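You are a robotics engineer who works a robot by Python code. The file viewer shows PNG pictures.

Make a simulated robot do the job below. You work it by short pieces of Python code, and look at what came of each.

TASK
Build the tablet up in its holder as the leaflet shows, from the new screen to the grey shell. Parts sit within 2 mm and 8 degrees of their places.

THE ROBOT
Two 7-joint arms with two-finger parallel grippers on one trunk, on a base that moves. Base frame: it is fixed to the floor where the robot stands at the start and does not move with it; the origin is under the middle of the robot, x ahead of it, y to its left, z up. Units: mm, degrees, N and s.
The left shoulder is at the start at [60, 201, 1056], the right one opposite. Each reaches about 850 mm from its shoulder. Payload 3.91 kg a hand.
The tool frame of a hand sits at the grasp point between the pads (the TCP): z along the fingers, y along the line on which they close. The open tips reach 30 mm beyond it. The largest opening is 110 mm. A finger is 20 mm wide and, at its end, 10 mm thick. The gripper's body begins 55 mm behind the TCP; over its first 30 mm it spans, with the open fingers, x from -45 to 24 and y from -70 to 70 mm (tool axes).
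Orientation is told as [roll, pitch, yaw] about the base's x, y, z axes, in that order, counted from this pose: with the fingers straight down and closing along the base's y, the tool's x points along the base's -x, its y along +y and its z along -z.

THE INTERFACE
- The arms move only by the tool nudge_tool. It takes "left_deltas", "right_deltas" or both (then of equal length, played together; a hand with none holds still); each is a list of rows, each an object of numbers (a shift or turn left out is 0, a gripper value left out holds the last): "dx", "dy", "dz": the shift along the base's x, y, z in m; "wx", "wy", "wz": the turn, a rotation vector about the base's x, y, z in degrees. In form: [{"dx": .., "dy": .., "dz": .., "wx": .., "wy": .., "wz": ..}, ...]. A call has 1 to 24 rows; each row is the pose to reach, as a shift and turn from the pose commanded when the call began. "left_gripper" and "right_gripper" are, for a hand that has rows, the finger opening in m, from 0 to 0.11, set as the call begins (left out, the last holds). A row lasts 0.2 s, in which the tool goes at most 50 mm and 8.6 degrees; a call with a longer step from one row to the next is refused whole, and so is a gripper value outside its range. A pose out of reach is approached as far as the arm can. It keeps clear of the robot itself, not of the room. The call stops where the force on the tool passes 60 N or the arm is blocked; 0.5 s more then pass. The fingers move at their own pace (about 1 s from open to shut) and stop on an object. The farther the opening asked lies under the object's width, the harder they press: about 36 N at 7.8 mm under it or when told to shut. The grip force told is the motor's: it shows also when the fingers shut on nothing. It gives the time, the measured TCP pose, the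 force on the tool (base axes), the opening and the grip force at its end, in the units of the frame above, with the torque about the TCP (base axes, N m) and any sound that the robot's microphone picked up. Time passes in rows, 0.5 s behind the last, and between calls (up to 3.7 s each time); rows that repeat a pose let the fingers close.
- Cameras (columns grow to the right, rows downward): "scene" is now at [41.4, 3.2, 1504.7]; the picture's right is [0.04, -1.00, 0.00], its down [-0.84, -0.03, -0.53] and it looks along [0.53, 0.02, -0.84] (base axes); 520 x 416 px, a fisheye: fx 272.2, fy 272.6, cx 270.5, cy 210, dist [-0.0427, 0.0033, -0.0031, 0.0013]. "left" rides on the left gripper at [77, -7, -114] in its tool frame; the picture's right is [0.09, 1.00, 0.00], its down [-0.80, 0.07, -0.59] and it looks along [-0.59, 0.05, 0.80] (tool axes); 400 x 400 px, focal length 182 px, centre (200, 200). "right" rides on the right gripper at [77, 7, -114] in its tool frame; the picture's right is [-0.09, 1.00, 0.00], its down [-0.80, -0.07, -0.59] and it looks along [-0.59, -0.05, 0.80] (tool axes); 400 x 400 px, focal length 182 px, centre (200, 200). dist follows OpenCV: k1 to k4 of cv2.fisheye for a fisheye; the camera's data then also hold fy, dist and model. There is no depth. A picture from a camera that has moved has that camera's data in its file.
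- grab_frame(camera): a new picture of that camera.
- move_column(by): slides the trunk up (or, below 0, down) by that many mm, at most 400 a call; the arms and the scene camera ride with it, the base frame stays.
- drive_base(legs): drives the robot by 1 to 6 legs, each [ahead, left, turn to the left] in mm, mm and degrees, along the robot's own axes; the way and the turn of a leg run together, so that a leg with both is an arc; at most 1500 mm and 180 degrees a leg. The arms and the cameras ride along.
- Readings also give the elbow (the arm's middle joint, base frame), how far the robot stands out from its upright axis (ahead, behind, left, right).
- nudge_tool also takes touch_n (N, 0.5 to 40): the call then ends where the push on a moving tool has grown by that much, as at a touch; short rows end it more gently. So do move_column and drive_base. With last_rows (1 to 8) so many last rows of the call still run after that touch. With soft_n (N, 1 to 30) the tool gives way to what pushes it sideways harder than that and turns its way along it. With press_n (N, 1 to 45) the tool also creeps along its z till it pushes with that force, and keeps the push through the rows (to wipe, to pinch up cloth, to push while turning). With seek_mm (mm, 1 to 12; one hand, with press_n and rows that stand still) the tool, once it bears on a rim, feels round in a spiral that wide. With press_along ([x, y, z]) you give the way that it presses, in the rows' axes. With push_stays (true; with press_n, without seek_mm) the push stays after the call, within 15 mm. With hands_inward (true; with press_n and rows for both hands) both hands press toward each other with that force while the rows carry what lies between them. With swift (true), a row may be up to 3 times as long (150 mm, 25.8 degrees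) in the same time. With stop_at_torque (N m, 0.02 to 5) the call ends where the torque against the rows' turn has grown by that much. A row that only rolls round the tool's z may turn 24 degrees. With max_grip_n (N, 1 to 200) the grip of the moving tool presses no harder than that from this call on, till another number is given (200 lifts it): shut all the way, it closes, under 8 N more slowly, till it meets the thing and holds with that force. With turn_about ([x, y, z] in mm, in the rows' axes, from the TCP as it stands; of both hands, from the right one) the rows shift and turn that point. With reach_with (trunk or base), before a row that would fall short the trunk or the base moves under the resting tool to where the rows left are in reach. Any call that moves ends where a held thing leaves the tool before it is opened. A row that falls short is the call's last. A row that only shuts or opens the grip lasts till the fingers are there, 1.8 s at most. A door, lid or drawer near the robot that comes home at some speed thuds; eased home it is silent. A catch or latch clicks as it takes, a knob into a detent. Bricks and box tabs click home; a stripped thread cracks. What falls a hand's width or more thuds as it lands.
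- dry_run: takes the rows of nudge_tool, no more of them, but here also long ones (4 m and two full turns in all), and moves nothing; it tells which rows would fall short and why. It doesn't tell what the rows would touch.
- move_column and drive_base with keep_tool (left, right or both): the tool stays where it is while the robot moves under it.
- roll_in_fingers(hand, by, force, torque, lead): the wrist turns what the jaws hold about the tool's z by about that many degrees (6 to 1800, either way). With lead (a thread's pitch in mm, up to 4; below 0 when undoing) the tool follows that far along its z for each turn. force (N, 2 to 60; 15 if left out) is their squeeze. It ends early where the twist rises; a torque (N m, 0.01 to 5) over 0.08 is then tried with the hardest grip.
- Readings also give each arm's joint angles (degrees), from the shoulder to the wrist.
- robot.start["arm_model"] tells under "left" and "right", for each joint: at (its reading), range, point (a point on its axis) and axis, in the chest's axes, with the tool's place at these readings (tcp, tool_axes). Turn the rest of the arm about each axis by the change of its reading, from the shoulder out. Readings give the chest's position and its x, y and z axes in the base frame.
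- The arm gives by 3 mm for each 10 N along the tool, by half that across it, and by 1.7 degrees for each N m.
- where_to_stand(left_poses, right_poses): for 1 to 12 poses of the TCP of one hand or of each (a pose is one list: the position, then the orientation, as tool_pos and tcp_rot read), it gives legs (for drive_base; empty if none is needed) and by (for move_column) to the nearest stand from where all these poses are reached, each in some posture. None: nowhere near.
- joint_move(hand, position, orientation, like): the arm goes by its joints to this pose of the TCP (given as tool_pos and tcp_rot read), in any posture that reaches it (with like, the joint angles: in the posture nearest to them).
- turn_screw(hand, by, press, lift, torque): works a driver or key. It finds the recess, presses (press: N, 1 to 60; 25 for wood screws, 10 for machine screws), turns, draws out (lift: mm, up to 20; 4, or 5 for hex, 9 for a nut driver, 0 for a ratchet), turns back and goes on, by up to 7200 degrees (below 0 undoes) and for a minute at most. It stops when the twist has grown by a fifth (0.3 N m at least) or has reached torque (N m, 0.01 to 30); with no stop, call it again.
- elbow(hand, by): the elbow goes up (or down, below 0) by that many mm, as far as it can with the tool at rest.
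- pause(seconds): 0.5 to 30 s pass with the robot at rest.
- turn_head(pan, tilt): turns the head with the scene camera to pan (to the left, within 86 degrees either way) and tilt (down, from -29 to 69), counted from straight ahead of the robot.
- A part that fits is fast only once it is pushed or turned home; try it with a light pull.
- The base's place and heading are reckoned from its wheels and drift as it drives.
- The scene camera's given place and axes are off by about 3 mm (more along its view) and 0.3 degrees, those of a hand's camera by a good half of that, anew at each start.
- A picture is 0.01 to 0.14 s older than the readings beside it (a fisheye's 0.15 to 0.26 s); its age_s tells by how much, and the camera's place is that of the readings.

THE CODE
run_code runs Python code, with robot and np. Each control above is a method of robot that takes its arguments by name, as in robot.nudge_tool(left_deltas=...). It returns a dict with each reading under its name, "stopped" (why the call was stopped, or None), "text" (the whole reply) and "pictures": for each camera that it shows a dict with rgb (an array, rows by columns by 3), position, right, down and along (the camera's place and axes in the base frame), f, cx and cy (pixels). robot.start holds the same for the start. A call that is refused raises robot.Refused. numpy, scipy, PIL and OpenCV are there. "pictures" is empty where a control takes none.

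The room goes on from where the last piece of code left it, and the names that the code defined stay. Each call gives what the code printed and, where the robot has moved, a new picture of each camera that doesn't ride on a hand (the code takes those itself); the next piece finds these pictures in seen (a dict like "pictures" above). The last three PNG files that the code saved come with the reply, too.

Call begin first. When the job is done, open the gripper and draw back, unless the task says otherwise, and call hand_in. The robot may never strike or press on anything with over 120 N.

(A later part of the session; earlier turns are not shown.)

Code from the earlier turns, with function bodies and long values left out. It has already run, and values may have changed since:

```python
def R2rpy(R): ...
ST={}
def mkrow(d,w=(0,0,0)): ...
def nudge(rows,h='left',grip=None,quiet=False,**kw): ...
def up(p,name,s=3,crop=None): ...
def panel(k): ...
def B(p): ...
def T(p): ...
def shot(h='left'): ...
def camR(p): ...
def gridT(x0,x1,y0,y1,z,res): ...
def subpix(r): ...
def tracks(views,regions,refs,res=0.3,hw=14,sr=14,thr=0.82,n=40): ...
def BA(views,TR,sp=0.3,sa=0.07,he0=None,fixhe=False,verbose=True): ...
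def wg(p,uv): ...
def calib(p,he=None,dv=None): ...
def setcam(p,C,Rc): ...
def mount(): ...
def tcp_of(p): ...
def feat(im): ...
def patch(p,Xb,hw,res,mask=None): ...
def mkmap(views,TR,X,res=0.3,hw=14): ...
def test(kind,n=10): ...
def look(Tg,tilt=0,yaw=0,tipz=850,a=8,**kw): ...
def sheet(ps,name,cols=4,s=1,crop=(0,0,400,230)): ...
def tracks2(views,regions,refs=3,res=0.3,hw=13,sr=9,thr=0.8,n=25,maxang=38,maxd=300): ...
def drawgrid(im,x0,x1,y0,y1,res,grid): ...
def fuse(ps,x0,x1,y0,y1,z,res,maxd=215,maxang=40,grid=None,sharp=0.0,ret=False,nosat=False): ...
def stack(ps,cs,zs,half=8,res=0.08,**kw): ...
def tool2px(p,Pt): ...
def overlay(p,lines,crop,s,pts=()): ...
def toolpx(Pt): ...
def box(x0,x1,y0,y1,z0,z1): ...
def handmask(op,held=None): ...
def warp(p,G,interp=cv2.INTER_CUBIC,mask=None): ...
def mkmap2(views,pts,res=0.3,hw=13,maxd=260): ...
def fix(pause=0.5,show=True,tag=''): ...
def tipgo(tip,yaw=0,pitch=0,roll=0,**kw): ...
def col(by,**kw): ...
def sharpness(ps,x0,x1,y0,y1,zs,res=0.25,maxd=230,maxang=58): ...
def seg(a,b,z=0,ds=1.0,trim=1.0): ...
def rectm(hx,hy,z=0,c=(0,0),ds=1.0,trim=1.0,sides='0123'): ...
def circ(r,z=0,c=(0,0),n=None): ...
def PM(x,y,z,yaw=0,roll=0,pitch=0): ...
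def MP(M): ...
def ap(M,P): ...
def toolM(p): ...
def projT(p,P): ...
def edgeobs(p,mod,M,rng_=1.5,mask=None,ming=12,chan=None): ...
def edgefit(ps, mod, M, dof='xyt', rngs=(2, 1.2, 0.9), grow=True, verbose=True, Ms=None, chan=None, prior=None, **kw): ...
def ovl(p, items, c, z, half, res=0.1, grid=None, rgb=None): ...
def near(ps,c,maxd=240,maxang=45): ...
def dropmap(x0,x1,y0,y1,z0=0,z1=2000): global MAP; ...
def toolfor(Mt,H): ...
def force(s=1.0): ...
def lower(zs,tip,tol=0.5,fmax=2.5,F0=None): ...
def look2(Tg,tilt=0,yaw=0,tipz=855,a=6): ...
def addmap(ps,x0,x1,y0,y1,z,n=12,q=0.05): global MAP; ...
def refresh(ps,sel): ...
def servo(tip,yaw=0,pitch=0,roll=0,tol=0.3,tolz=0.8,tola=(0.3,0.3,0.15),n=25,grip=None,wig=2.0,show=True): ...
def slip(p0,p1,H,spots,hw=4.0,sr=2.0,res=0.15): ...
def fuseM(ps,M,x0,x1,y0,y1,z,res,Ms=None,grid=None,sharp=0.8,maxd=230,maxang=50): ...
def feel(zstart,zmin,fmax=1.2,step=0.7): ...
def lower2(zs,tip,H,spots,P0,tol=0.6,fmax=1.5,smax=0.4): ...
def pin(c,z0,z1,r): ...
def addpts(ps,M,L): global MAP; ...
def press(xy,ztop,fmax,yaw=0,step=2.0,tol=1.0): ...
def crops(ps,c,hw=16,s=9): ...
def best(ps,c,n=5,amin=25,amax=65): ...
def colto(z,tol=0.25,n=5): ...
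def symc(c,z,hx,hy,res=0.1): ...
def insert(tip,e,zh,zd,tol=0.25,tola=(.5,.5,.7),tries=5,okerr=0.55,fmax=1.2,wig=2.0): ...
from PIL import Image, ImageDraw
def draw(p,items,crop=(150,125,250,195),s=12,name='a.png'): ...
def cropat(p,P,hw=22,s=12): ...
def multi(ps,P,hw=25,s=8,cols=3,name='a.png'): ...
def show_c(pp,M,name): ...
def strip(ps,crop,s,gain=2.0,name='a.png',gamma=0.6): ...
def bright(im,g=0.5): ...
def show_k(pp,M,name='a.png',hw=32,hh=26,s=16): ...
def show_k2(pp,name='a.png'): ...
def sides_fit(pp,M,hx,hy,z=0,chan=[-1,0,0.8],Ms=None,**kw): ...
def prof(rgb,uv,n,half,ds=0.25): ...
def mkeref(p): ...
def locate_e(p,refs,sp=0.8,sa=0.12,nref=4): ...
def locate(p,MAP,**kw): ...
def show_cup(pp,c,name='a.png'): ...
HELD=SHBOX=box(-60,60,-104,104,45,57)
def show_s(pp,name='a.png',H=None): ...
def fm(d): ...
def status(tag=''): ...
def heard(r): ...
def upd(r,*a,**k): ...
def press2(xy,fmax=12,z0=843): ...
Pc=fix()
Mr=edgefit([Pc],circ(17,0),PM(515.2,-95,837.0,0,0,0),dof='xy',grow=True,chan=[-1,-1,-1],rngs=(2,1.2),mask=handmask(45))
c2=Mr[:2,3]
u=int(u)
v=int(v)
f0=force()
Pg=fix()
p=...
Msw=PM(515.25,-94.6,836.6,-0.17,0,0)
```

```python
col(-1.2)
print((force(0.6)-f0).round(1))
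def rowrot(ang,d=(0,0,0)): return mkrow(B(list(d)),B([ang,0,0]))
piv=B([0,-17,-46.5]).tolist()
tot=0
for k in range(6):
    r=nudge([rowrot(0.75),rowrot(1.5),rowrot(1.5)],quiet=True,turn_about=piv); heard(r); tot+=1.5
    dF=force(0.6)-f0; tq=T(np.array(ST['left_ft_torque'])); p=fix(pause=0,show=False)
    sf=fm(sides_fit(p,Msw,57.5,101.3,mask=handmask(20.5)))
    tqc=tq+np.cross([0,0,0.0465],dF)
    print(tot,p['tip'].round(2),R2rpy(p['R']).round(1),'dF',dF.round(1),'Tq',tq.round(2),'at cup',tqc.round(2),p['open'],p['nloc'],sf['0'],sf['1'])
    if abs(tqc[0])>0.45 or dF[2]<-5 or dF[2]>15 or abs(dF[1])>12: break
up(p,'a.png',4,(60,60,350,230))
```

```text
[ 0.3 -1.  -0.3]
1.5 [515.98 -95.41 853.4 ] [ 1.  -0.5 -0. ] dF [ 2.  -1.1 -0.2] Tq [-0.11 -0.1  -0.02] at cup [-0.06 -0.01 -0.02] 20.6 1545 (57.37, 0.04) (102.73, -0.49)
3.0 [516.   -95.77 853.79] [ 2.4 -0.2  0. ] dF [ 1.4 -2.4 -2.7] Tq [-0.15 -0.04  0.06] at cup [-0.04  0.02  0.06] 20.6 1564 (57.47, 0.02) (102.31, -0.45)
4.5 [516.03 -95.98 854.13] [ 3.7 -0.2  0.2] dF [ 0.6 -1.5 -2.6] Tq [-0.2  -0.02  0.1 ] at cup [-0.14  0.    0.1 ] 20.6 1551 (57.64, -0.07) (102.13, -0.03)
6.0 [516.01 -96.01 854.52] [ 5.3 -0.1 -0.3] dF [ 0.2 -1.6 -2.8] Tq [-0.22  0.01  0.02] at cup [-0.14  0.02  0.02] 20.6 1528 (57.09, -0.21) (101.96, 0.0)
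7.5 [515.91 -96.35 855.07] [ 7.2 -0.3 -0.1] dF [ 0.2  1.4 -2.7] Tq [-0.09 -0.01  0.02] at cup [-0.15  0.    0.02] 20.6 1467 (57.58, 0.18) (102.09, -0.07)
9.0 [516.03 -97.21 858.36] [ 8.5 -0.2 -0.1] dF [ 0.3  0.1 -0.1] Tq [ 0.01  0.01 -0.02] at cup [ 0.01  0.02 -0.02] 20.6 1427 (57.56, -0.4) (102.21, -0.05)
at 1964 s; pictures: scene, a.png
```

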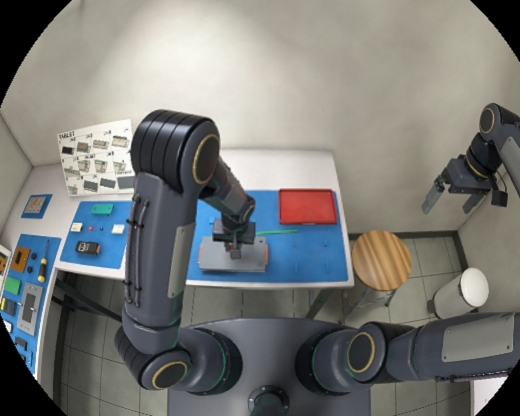

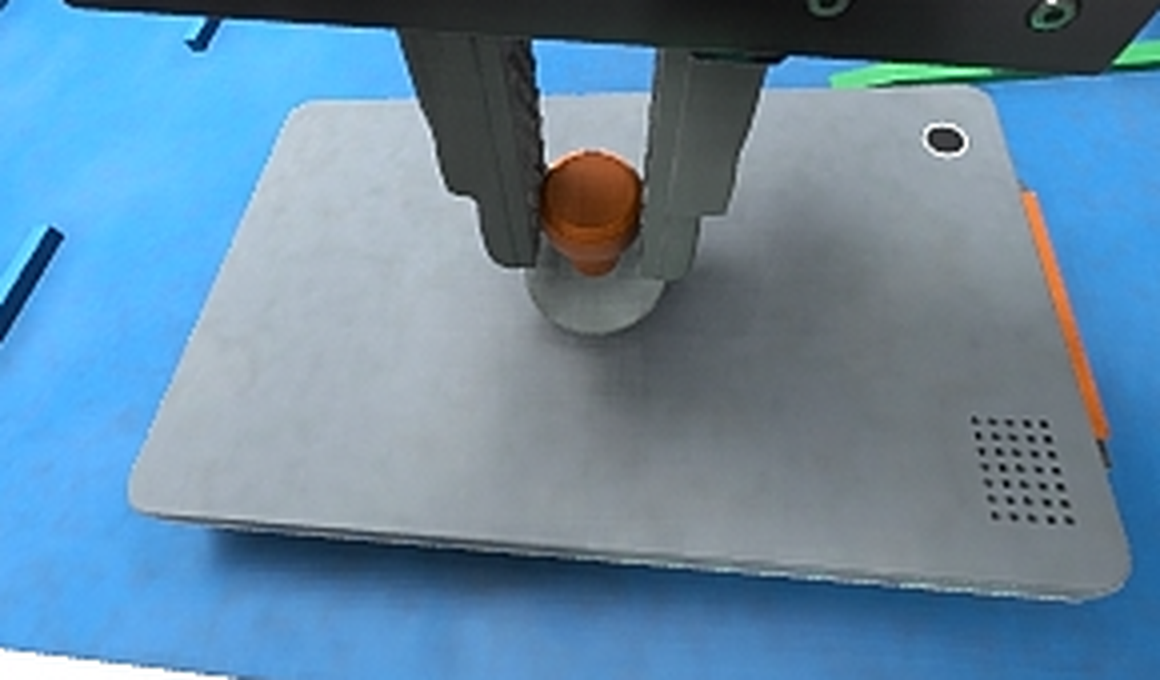

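```python
r=nudge([mkrow((0,0,z)) for z in (2,4,8,14,14)],quiet=True,touch_n=4); heard(r)
print((force(0.6)-f0).round(1))
p=fix(pause=0); print(fm(sides_fit(p,Msw,57.5,101.3,mask=handmask(20.5))))
tipgo((516,-95,878),0,step=8,astep=3,quiet=True)
p=fix()
Hcup=edgefit([p],circ(17,0),PM(0,0.2,46.4,180,180,0),dof='xy',grow=True,chan=[-1,-1,-1],rngs=(2,1.2),Ms=[toolM(p)],mask=handmask(20.5))
EMODE=False; HELD=box(-18,18,-18,18,10,48)
tipgo((595.3,163.5,878),0,step=15,quiet=True)
tipgo((595.3,163.5,826),0,step=8,quiet=True)
p=fix()
up(p,'a.png',10,(150,110,250,210))
```

```text
[0.4 0.3 0.4]
 n 1463 e 0.16 tip [516.67 -97.77 872.65] [ 8.52 -0.21 -0.07] read [516.9 -97.3 871.2] F [-0.6  0.7  0. ] open 20.6
{'0': (57.44, 0.12), '1': (102.33, 0.09), '2': (-59.29, 0.01), '3': (-104.32, 0.05)}
 n 1799 e 0.11 tip [515.28 -95.33 879.47] [ 0.31  0.17 -0.09] read [515.3 -94.9 878.7] F [-0.9 -0.7 -0.2] open 20.6
  fit n 57 mad 0.34 {'g': 0.0} [ -0.05  -1.04  46.4  180.   180.     0.  ]
 n 0 e 9.00 tip [596.71 163.9  826.07] [-0.2   0.31  0.03] read [595.9 162.8 825.2] F [-0.2  0.1 -0.5] open 20.6
at 1977 s; pictures: scene, a.png
```

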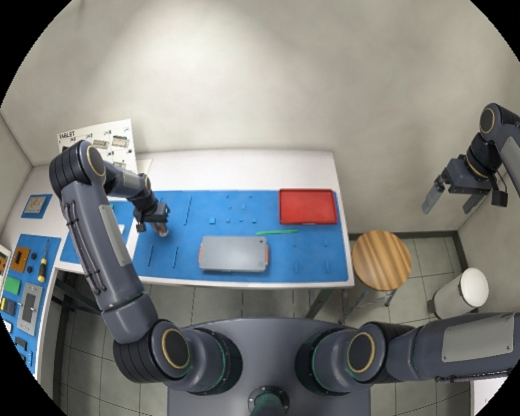

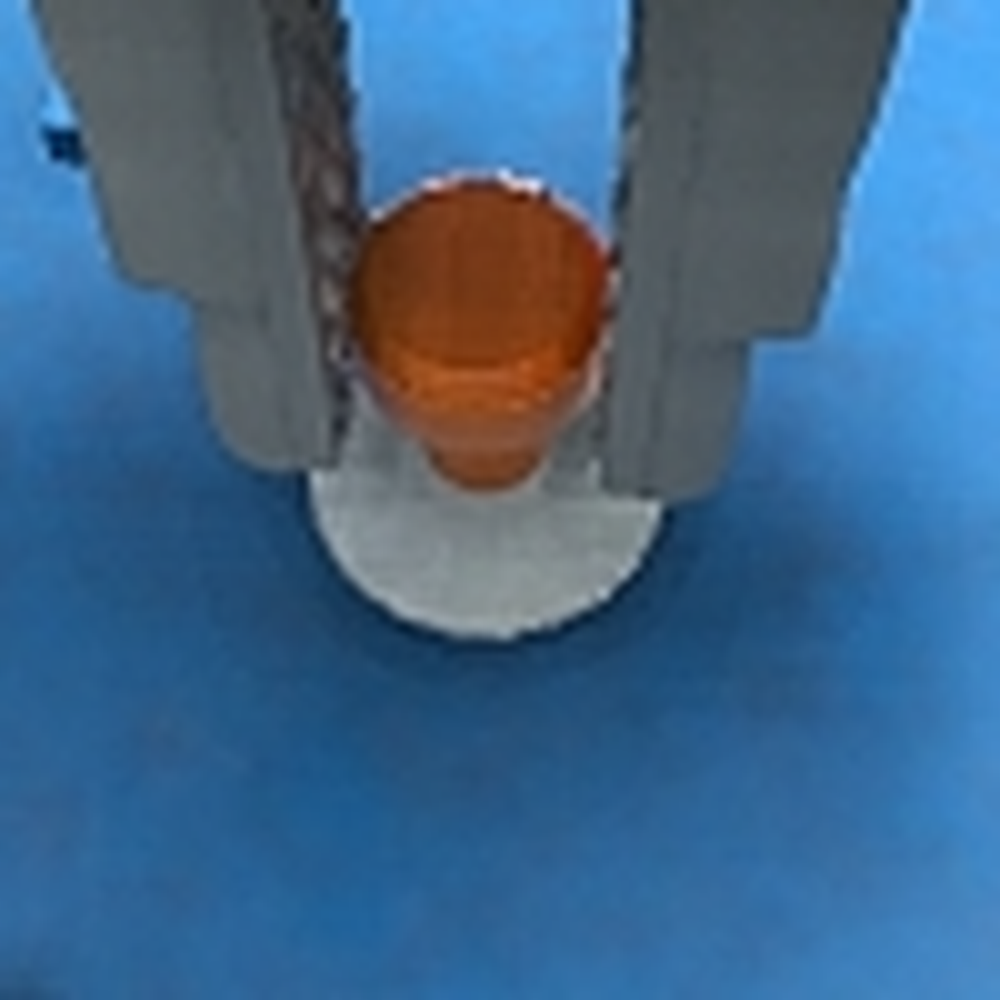

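```python
f1=force(0.6)
r=col(-11,touch_n=2.2)
dF=force(0.6)-f1; p=fix(pause=0); print(dF.round(1))
if r['stopped'] or dF[2]>1:
    r=nudge([mkrow((0,0,0))]*7,grip=45)
    HELD=None
    tipgo((596,163.5,880),0,step=8,quiet=True)
    r=nudge([mkrow((0,0,0))]*6,grip=110,quiet=True)
    p=fix()
    up(p,'a.png',3)
```

```text
col stopped: the force on the tool changed by as much as was asked; the commanded pose is now the measured one
 n 0 e 9.00 tip [595.52 163.6  818.62] [-0.19  0.42 -0.02] read [595.5 163.6 818.5] F [ 0.  -0.3 -0.1] open 20.4
[0.1 0.  0.4]
t=1981 pos [525.1, 325.2, 847.9] rot [-0.2, 0.4, 16.4] F [-1.2, -0.3, -0.2] T [-0.01, -0.01, 0.05] open 44.8 grip 0.1 stop=None left joints allow a turn about the tool's z of: [190.0, -240.0]
 n 0 e 9.00 tip [597.52 162.58 881.07] [-0.2   0.01 -0.01] read [596.7 163.3 880.3] F [0.3 0.4 0.4] open 110.1
at 1986 s; pictures: scene, a.png
```

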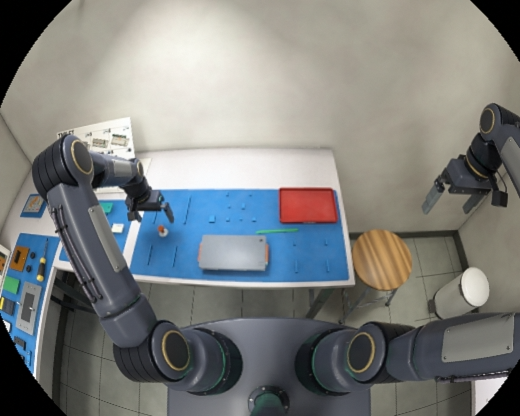

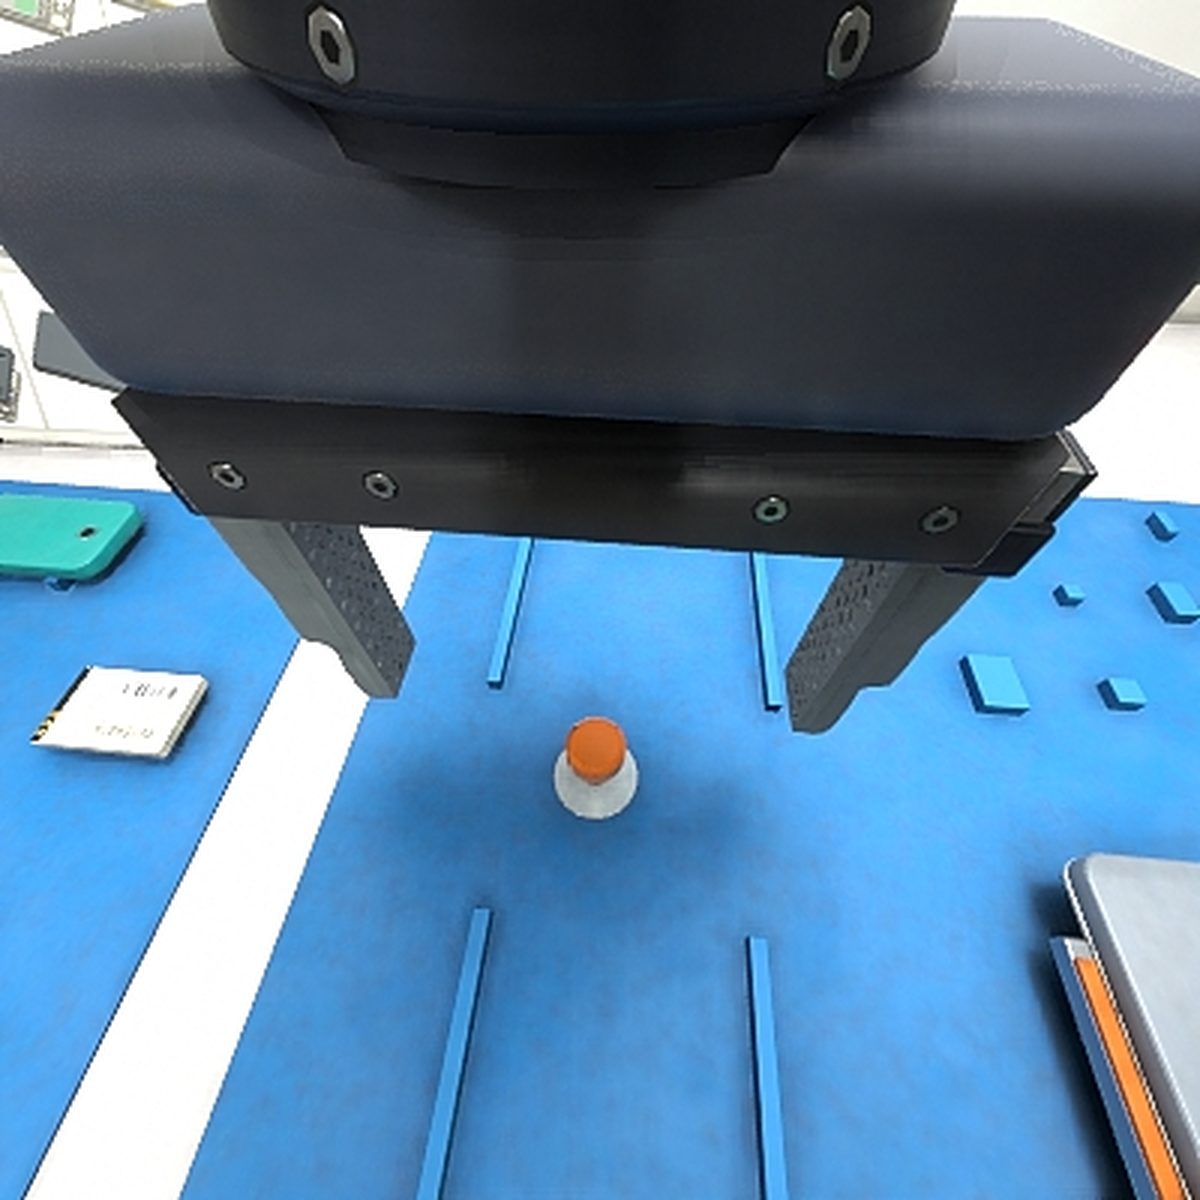

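```python
tipgo((560,50,885),0,step=15,quiet=True,grip=0,max_grip_n=14)
press2((515,-95),fmax=7)
r=nudge([mkrow((0,0,0))]*7,grip=110,quiet=True)
EMODE=True; HELD=box(-60,60,-104,104,62,82)
tipgo((515.2,-94.6,872),0,step=8,quiet=True)
Pf=fix()
HELD=None
Pf['mask']=handmask(110)
im=fuseM([Pf],Msw,-66,66,-115,115,0,0.17,grid=10,maxd=400,maxang=80); Image.fromarray(np.uint8(im)).save('a.png')
print(fm(sides_fit(Pf,Msw,57.5,101.3)))
EMODE=False
V=[]
for tp,yaw,pitch in [((470,-95,880),0,-35),((515,-10,880),-90,-35)]:
    tipgo((tp[0],tp[1],900),yaw,0,step=15,astep=6,quiet=True)
    tipgo(tp,yaw,pitch,step=10,astep=5,quiet=True)
    V.append(fix())
    tipgo((tp[0],tp[1],900),yaw,0,step=10,astep=5,quiet=True)
ims=[np.array(Image.fromarray(p['rgb'].astype(np.uint8)).rotate(180).crop((40,200,400,360)).resize((1260,560),Image.BICUBIC)) for p in V]
Image.fromarray(np.vstack(ims)).save('b.png')
```

```text
col stopped: the force on the tool changed by as much as was asked; the commanded pose is now the measured one
   [514.14 -93.77 837.91] 0 [ 0.3 -0.3  0.1]
   [514.72 -95.11 836.73] 0 [-0.1  1.4  4.3]
   [514.76 -95.08 836.69] 0 [-1.   0.   7.1]
 n 1720 e 0.11 tip [513.94 -95.29 872.64] [-0.21  0.03 -0.21] read [515.5 -96.1 871.5] F [ 0.5 -0.3 -0.3] open 110.2
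{'0': (57.47, -0.03), '1': (103.5, 2.33), '2': (-59.36, -0.01), '3': (-103.65, -0.45)}
 n 0 e 9.00 tip [471.96 -94.18 881.99] [  0.18 -34.89  -0.08] read [470.1 -92.8 881.6] F [ 0.1 -0.4 -0.1] open 110.2
 n 4 e 0.51 tip [512.07 -12.27 879.83] [ -0.23 -34.91 -89.63] read [513.4 -11.6 880.1] F [ 0.2 -0.1 -0.1] open 110.2
at 2025 s; pictures: scene, a.png, b.png
```

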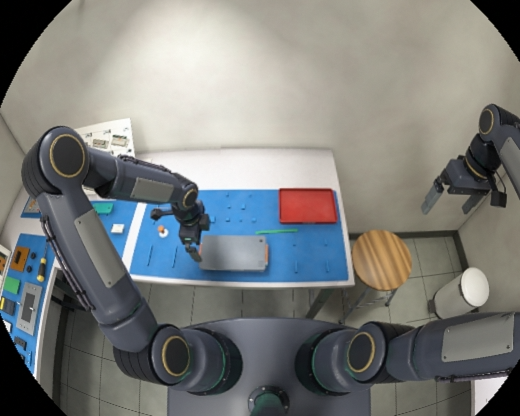

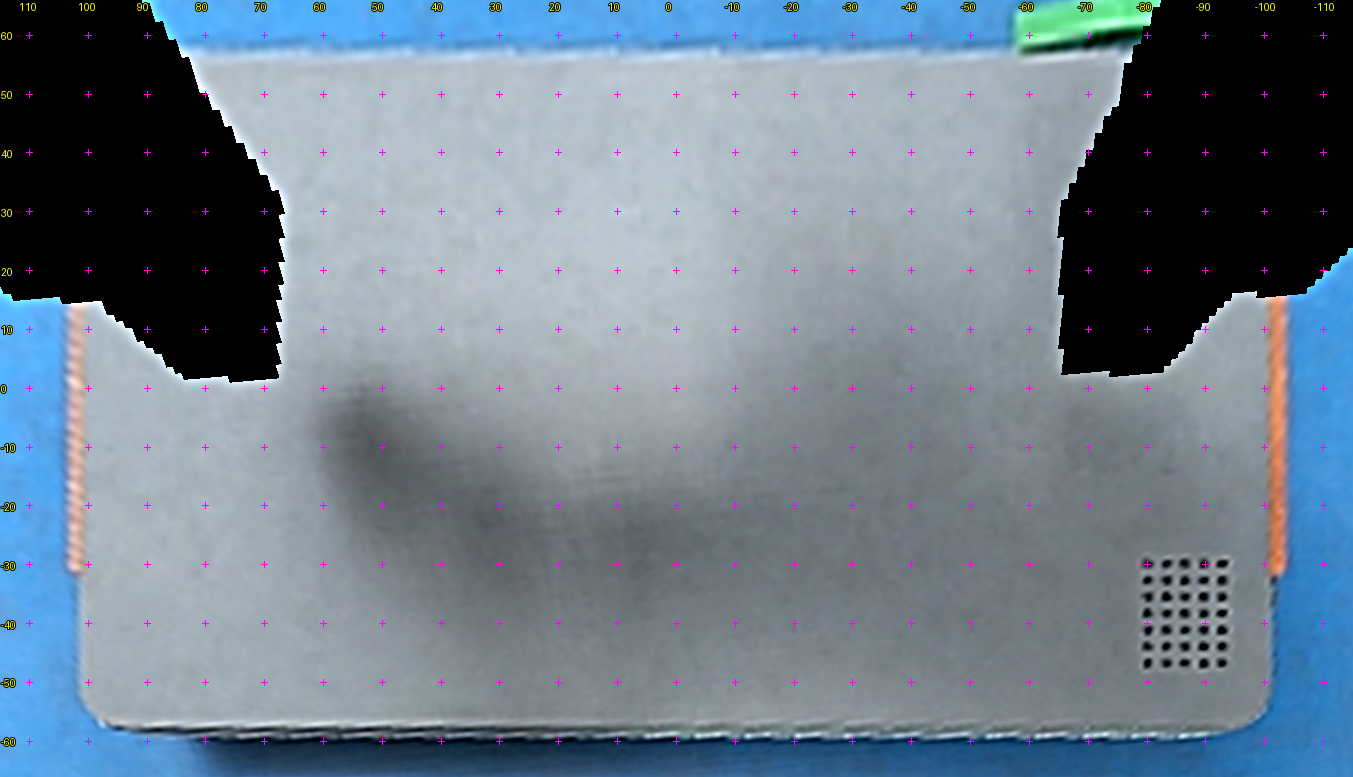

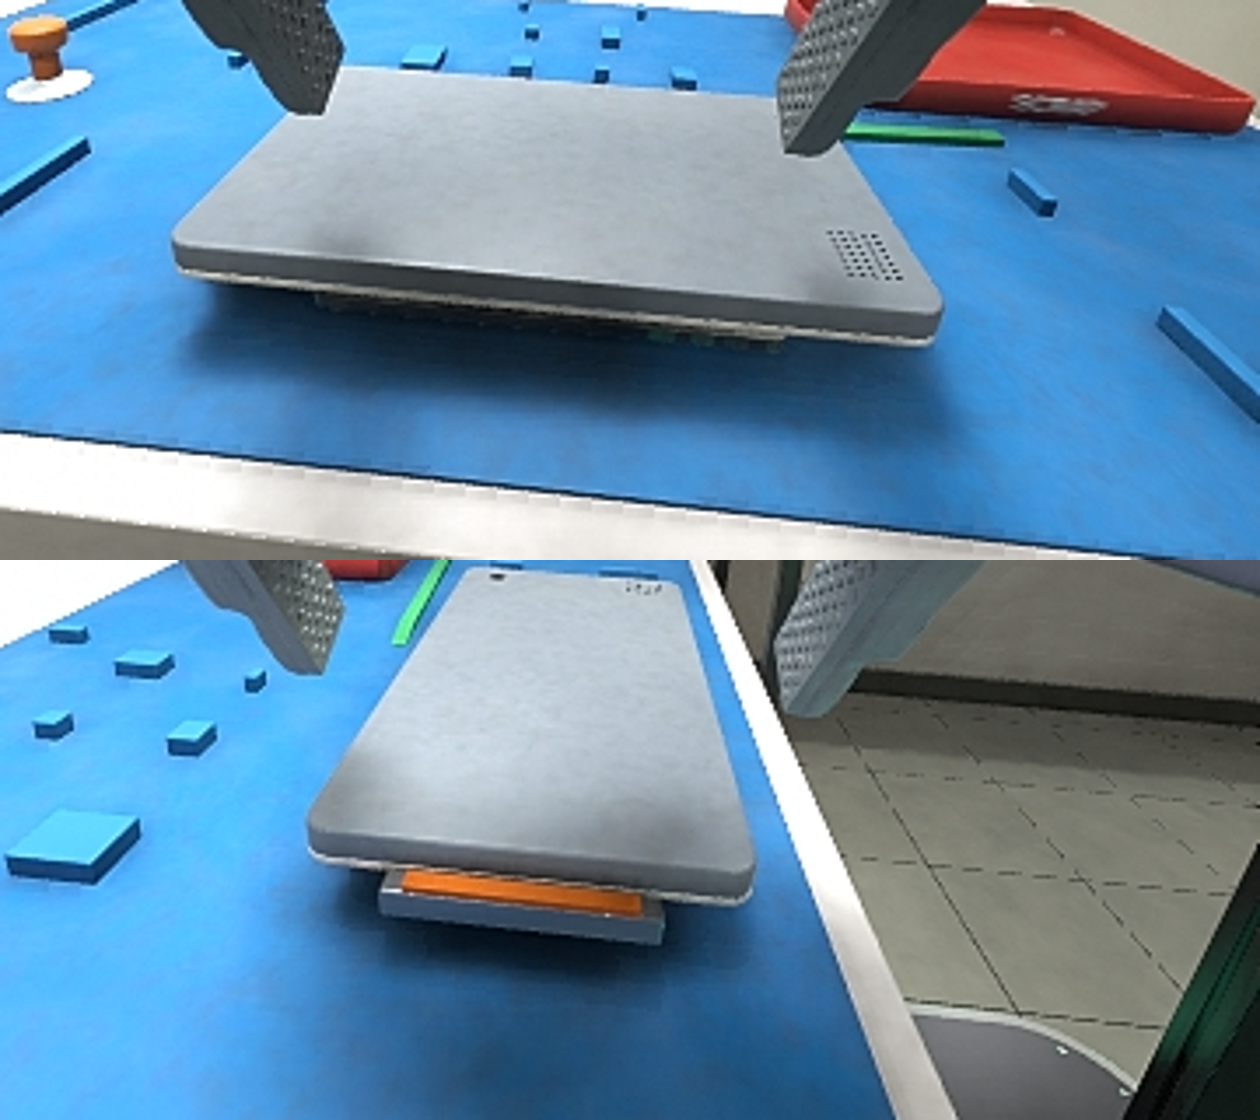

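```python
tipgo((515,40,960),-45,0,step=20,astep=6,quiet=True)
tipgo((520,120,1060),0,0,step=25,astep=6,grip=110)
s=robot.grab_frame(camera='scene')
sp=s['pictures']['scene'] if 'pictures' in s else s
Image.fromarray(sp['rgb'].astype(np.uint8)).crop((0,100,400,340)).resize((1400,840),Image.BICUBIC).save('a.png')
print(ST['left_tool_pos'],ST['left_opening'],ST['right_tool_pos'],ST['right_opening'])
```

```text
t=2030 pos [462.5, 262.2, 1092.0] rot [0.2, 0.3, 16.4] F [0.6, 1.5, 0.2] T [0.03, -0.01, 0.02] open 110.2 grip 0.1 stop=None left joints allow a turn about the tool's z of: [170.0, -180.0]
[462.5, 262.2, 1092.0] 110.2 [580.9, -437.0, 1212.2] 110.0
at 2030 s; pictures: scene, a.png
```

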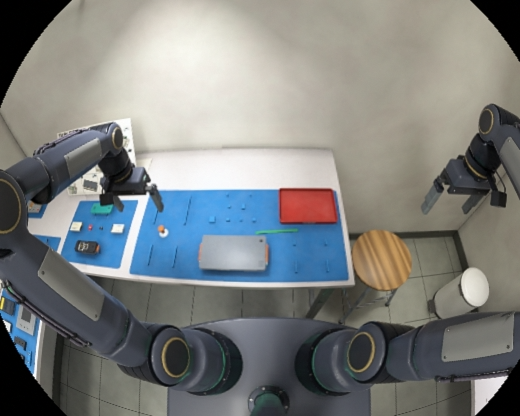

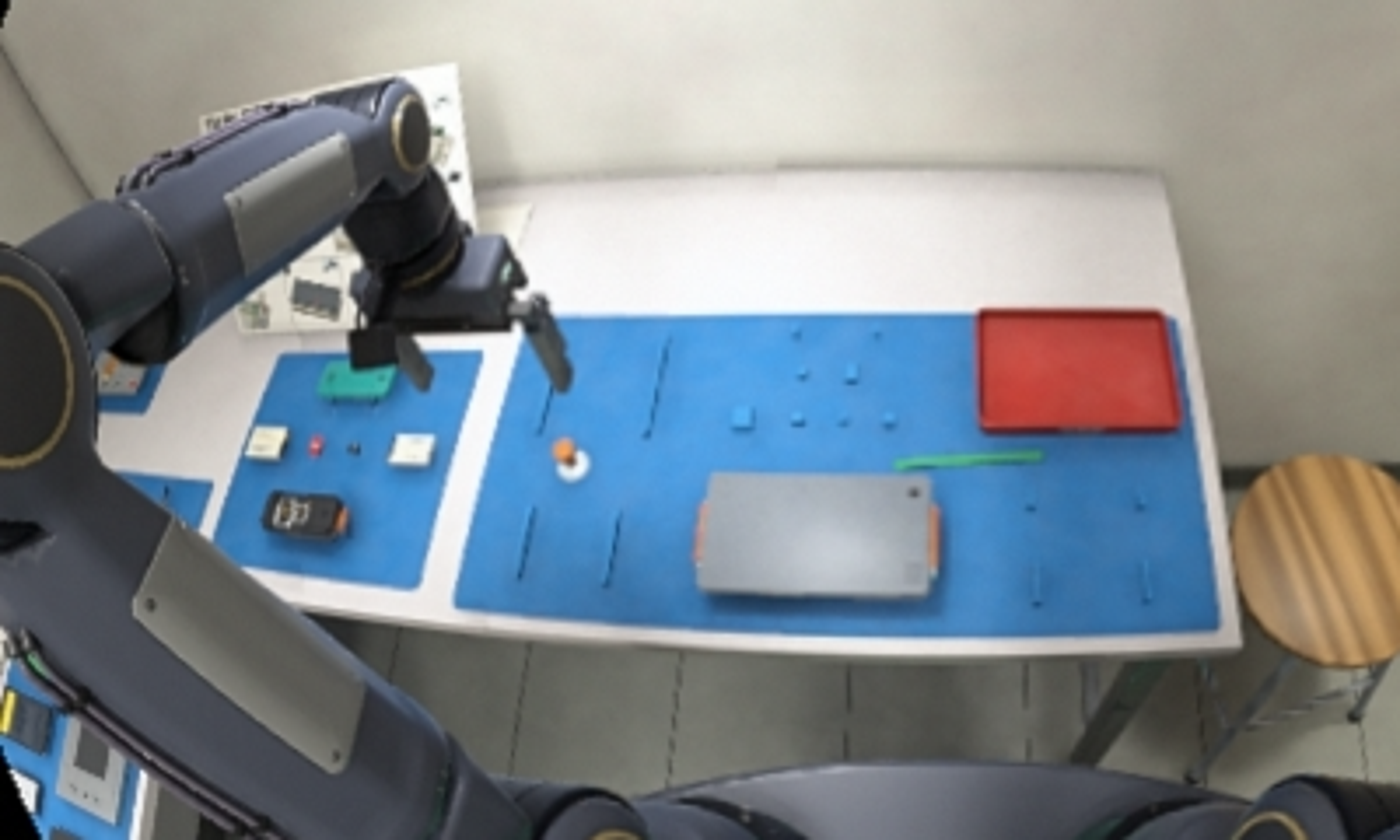

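Request:
hand_in()

```text
Handed in.
```

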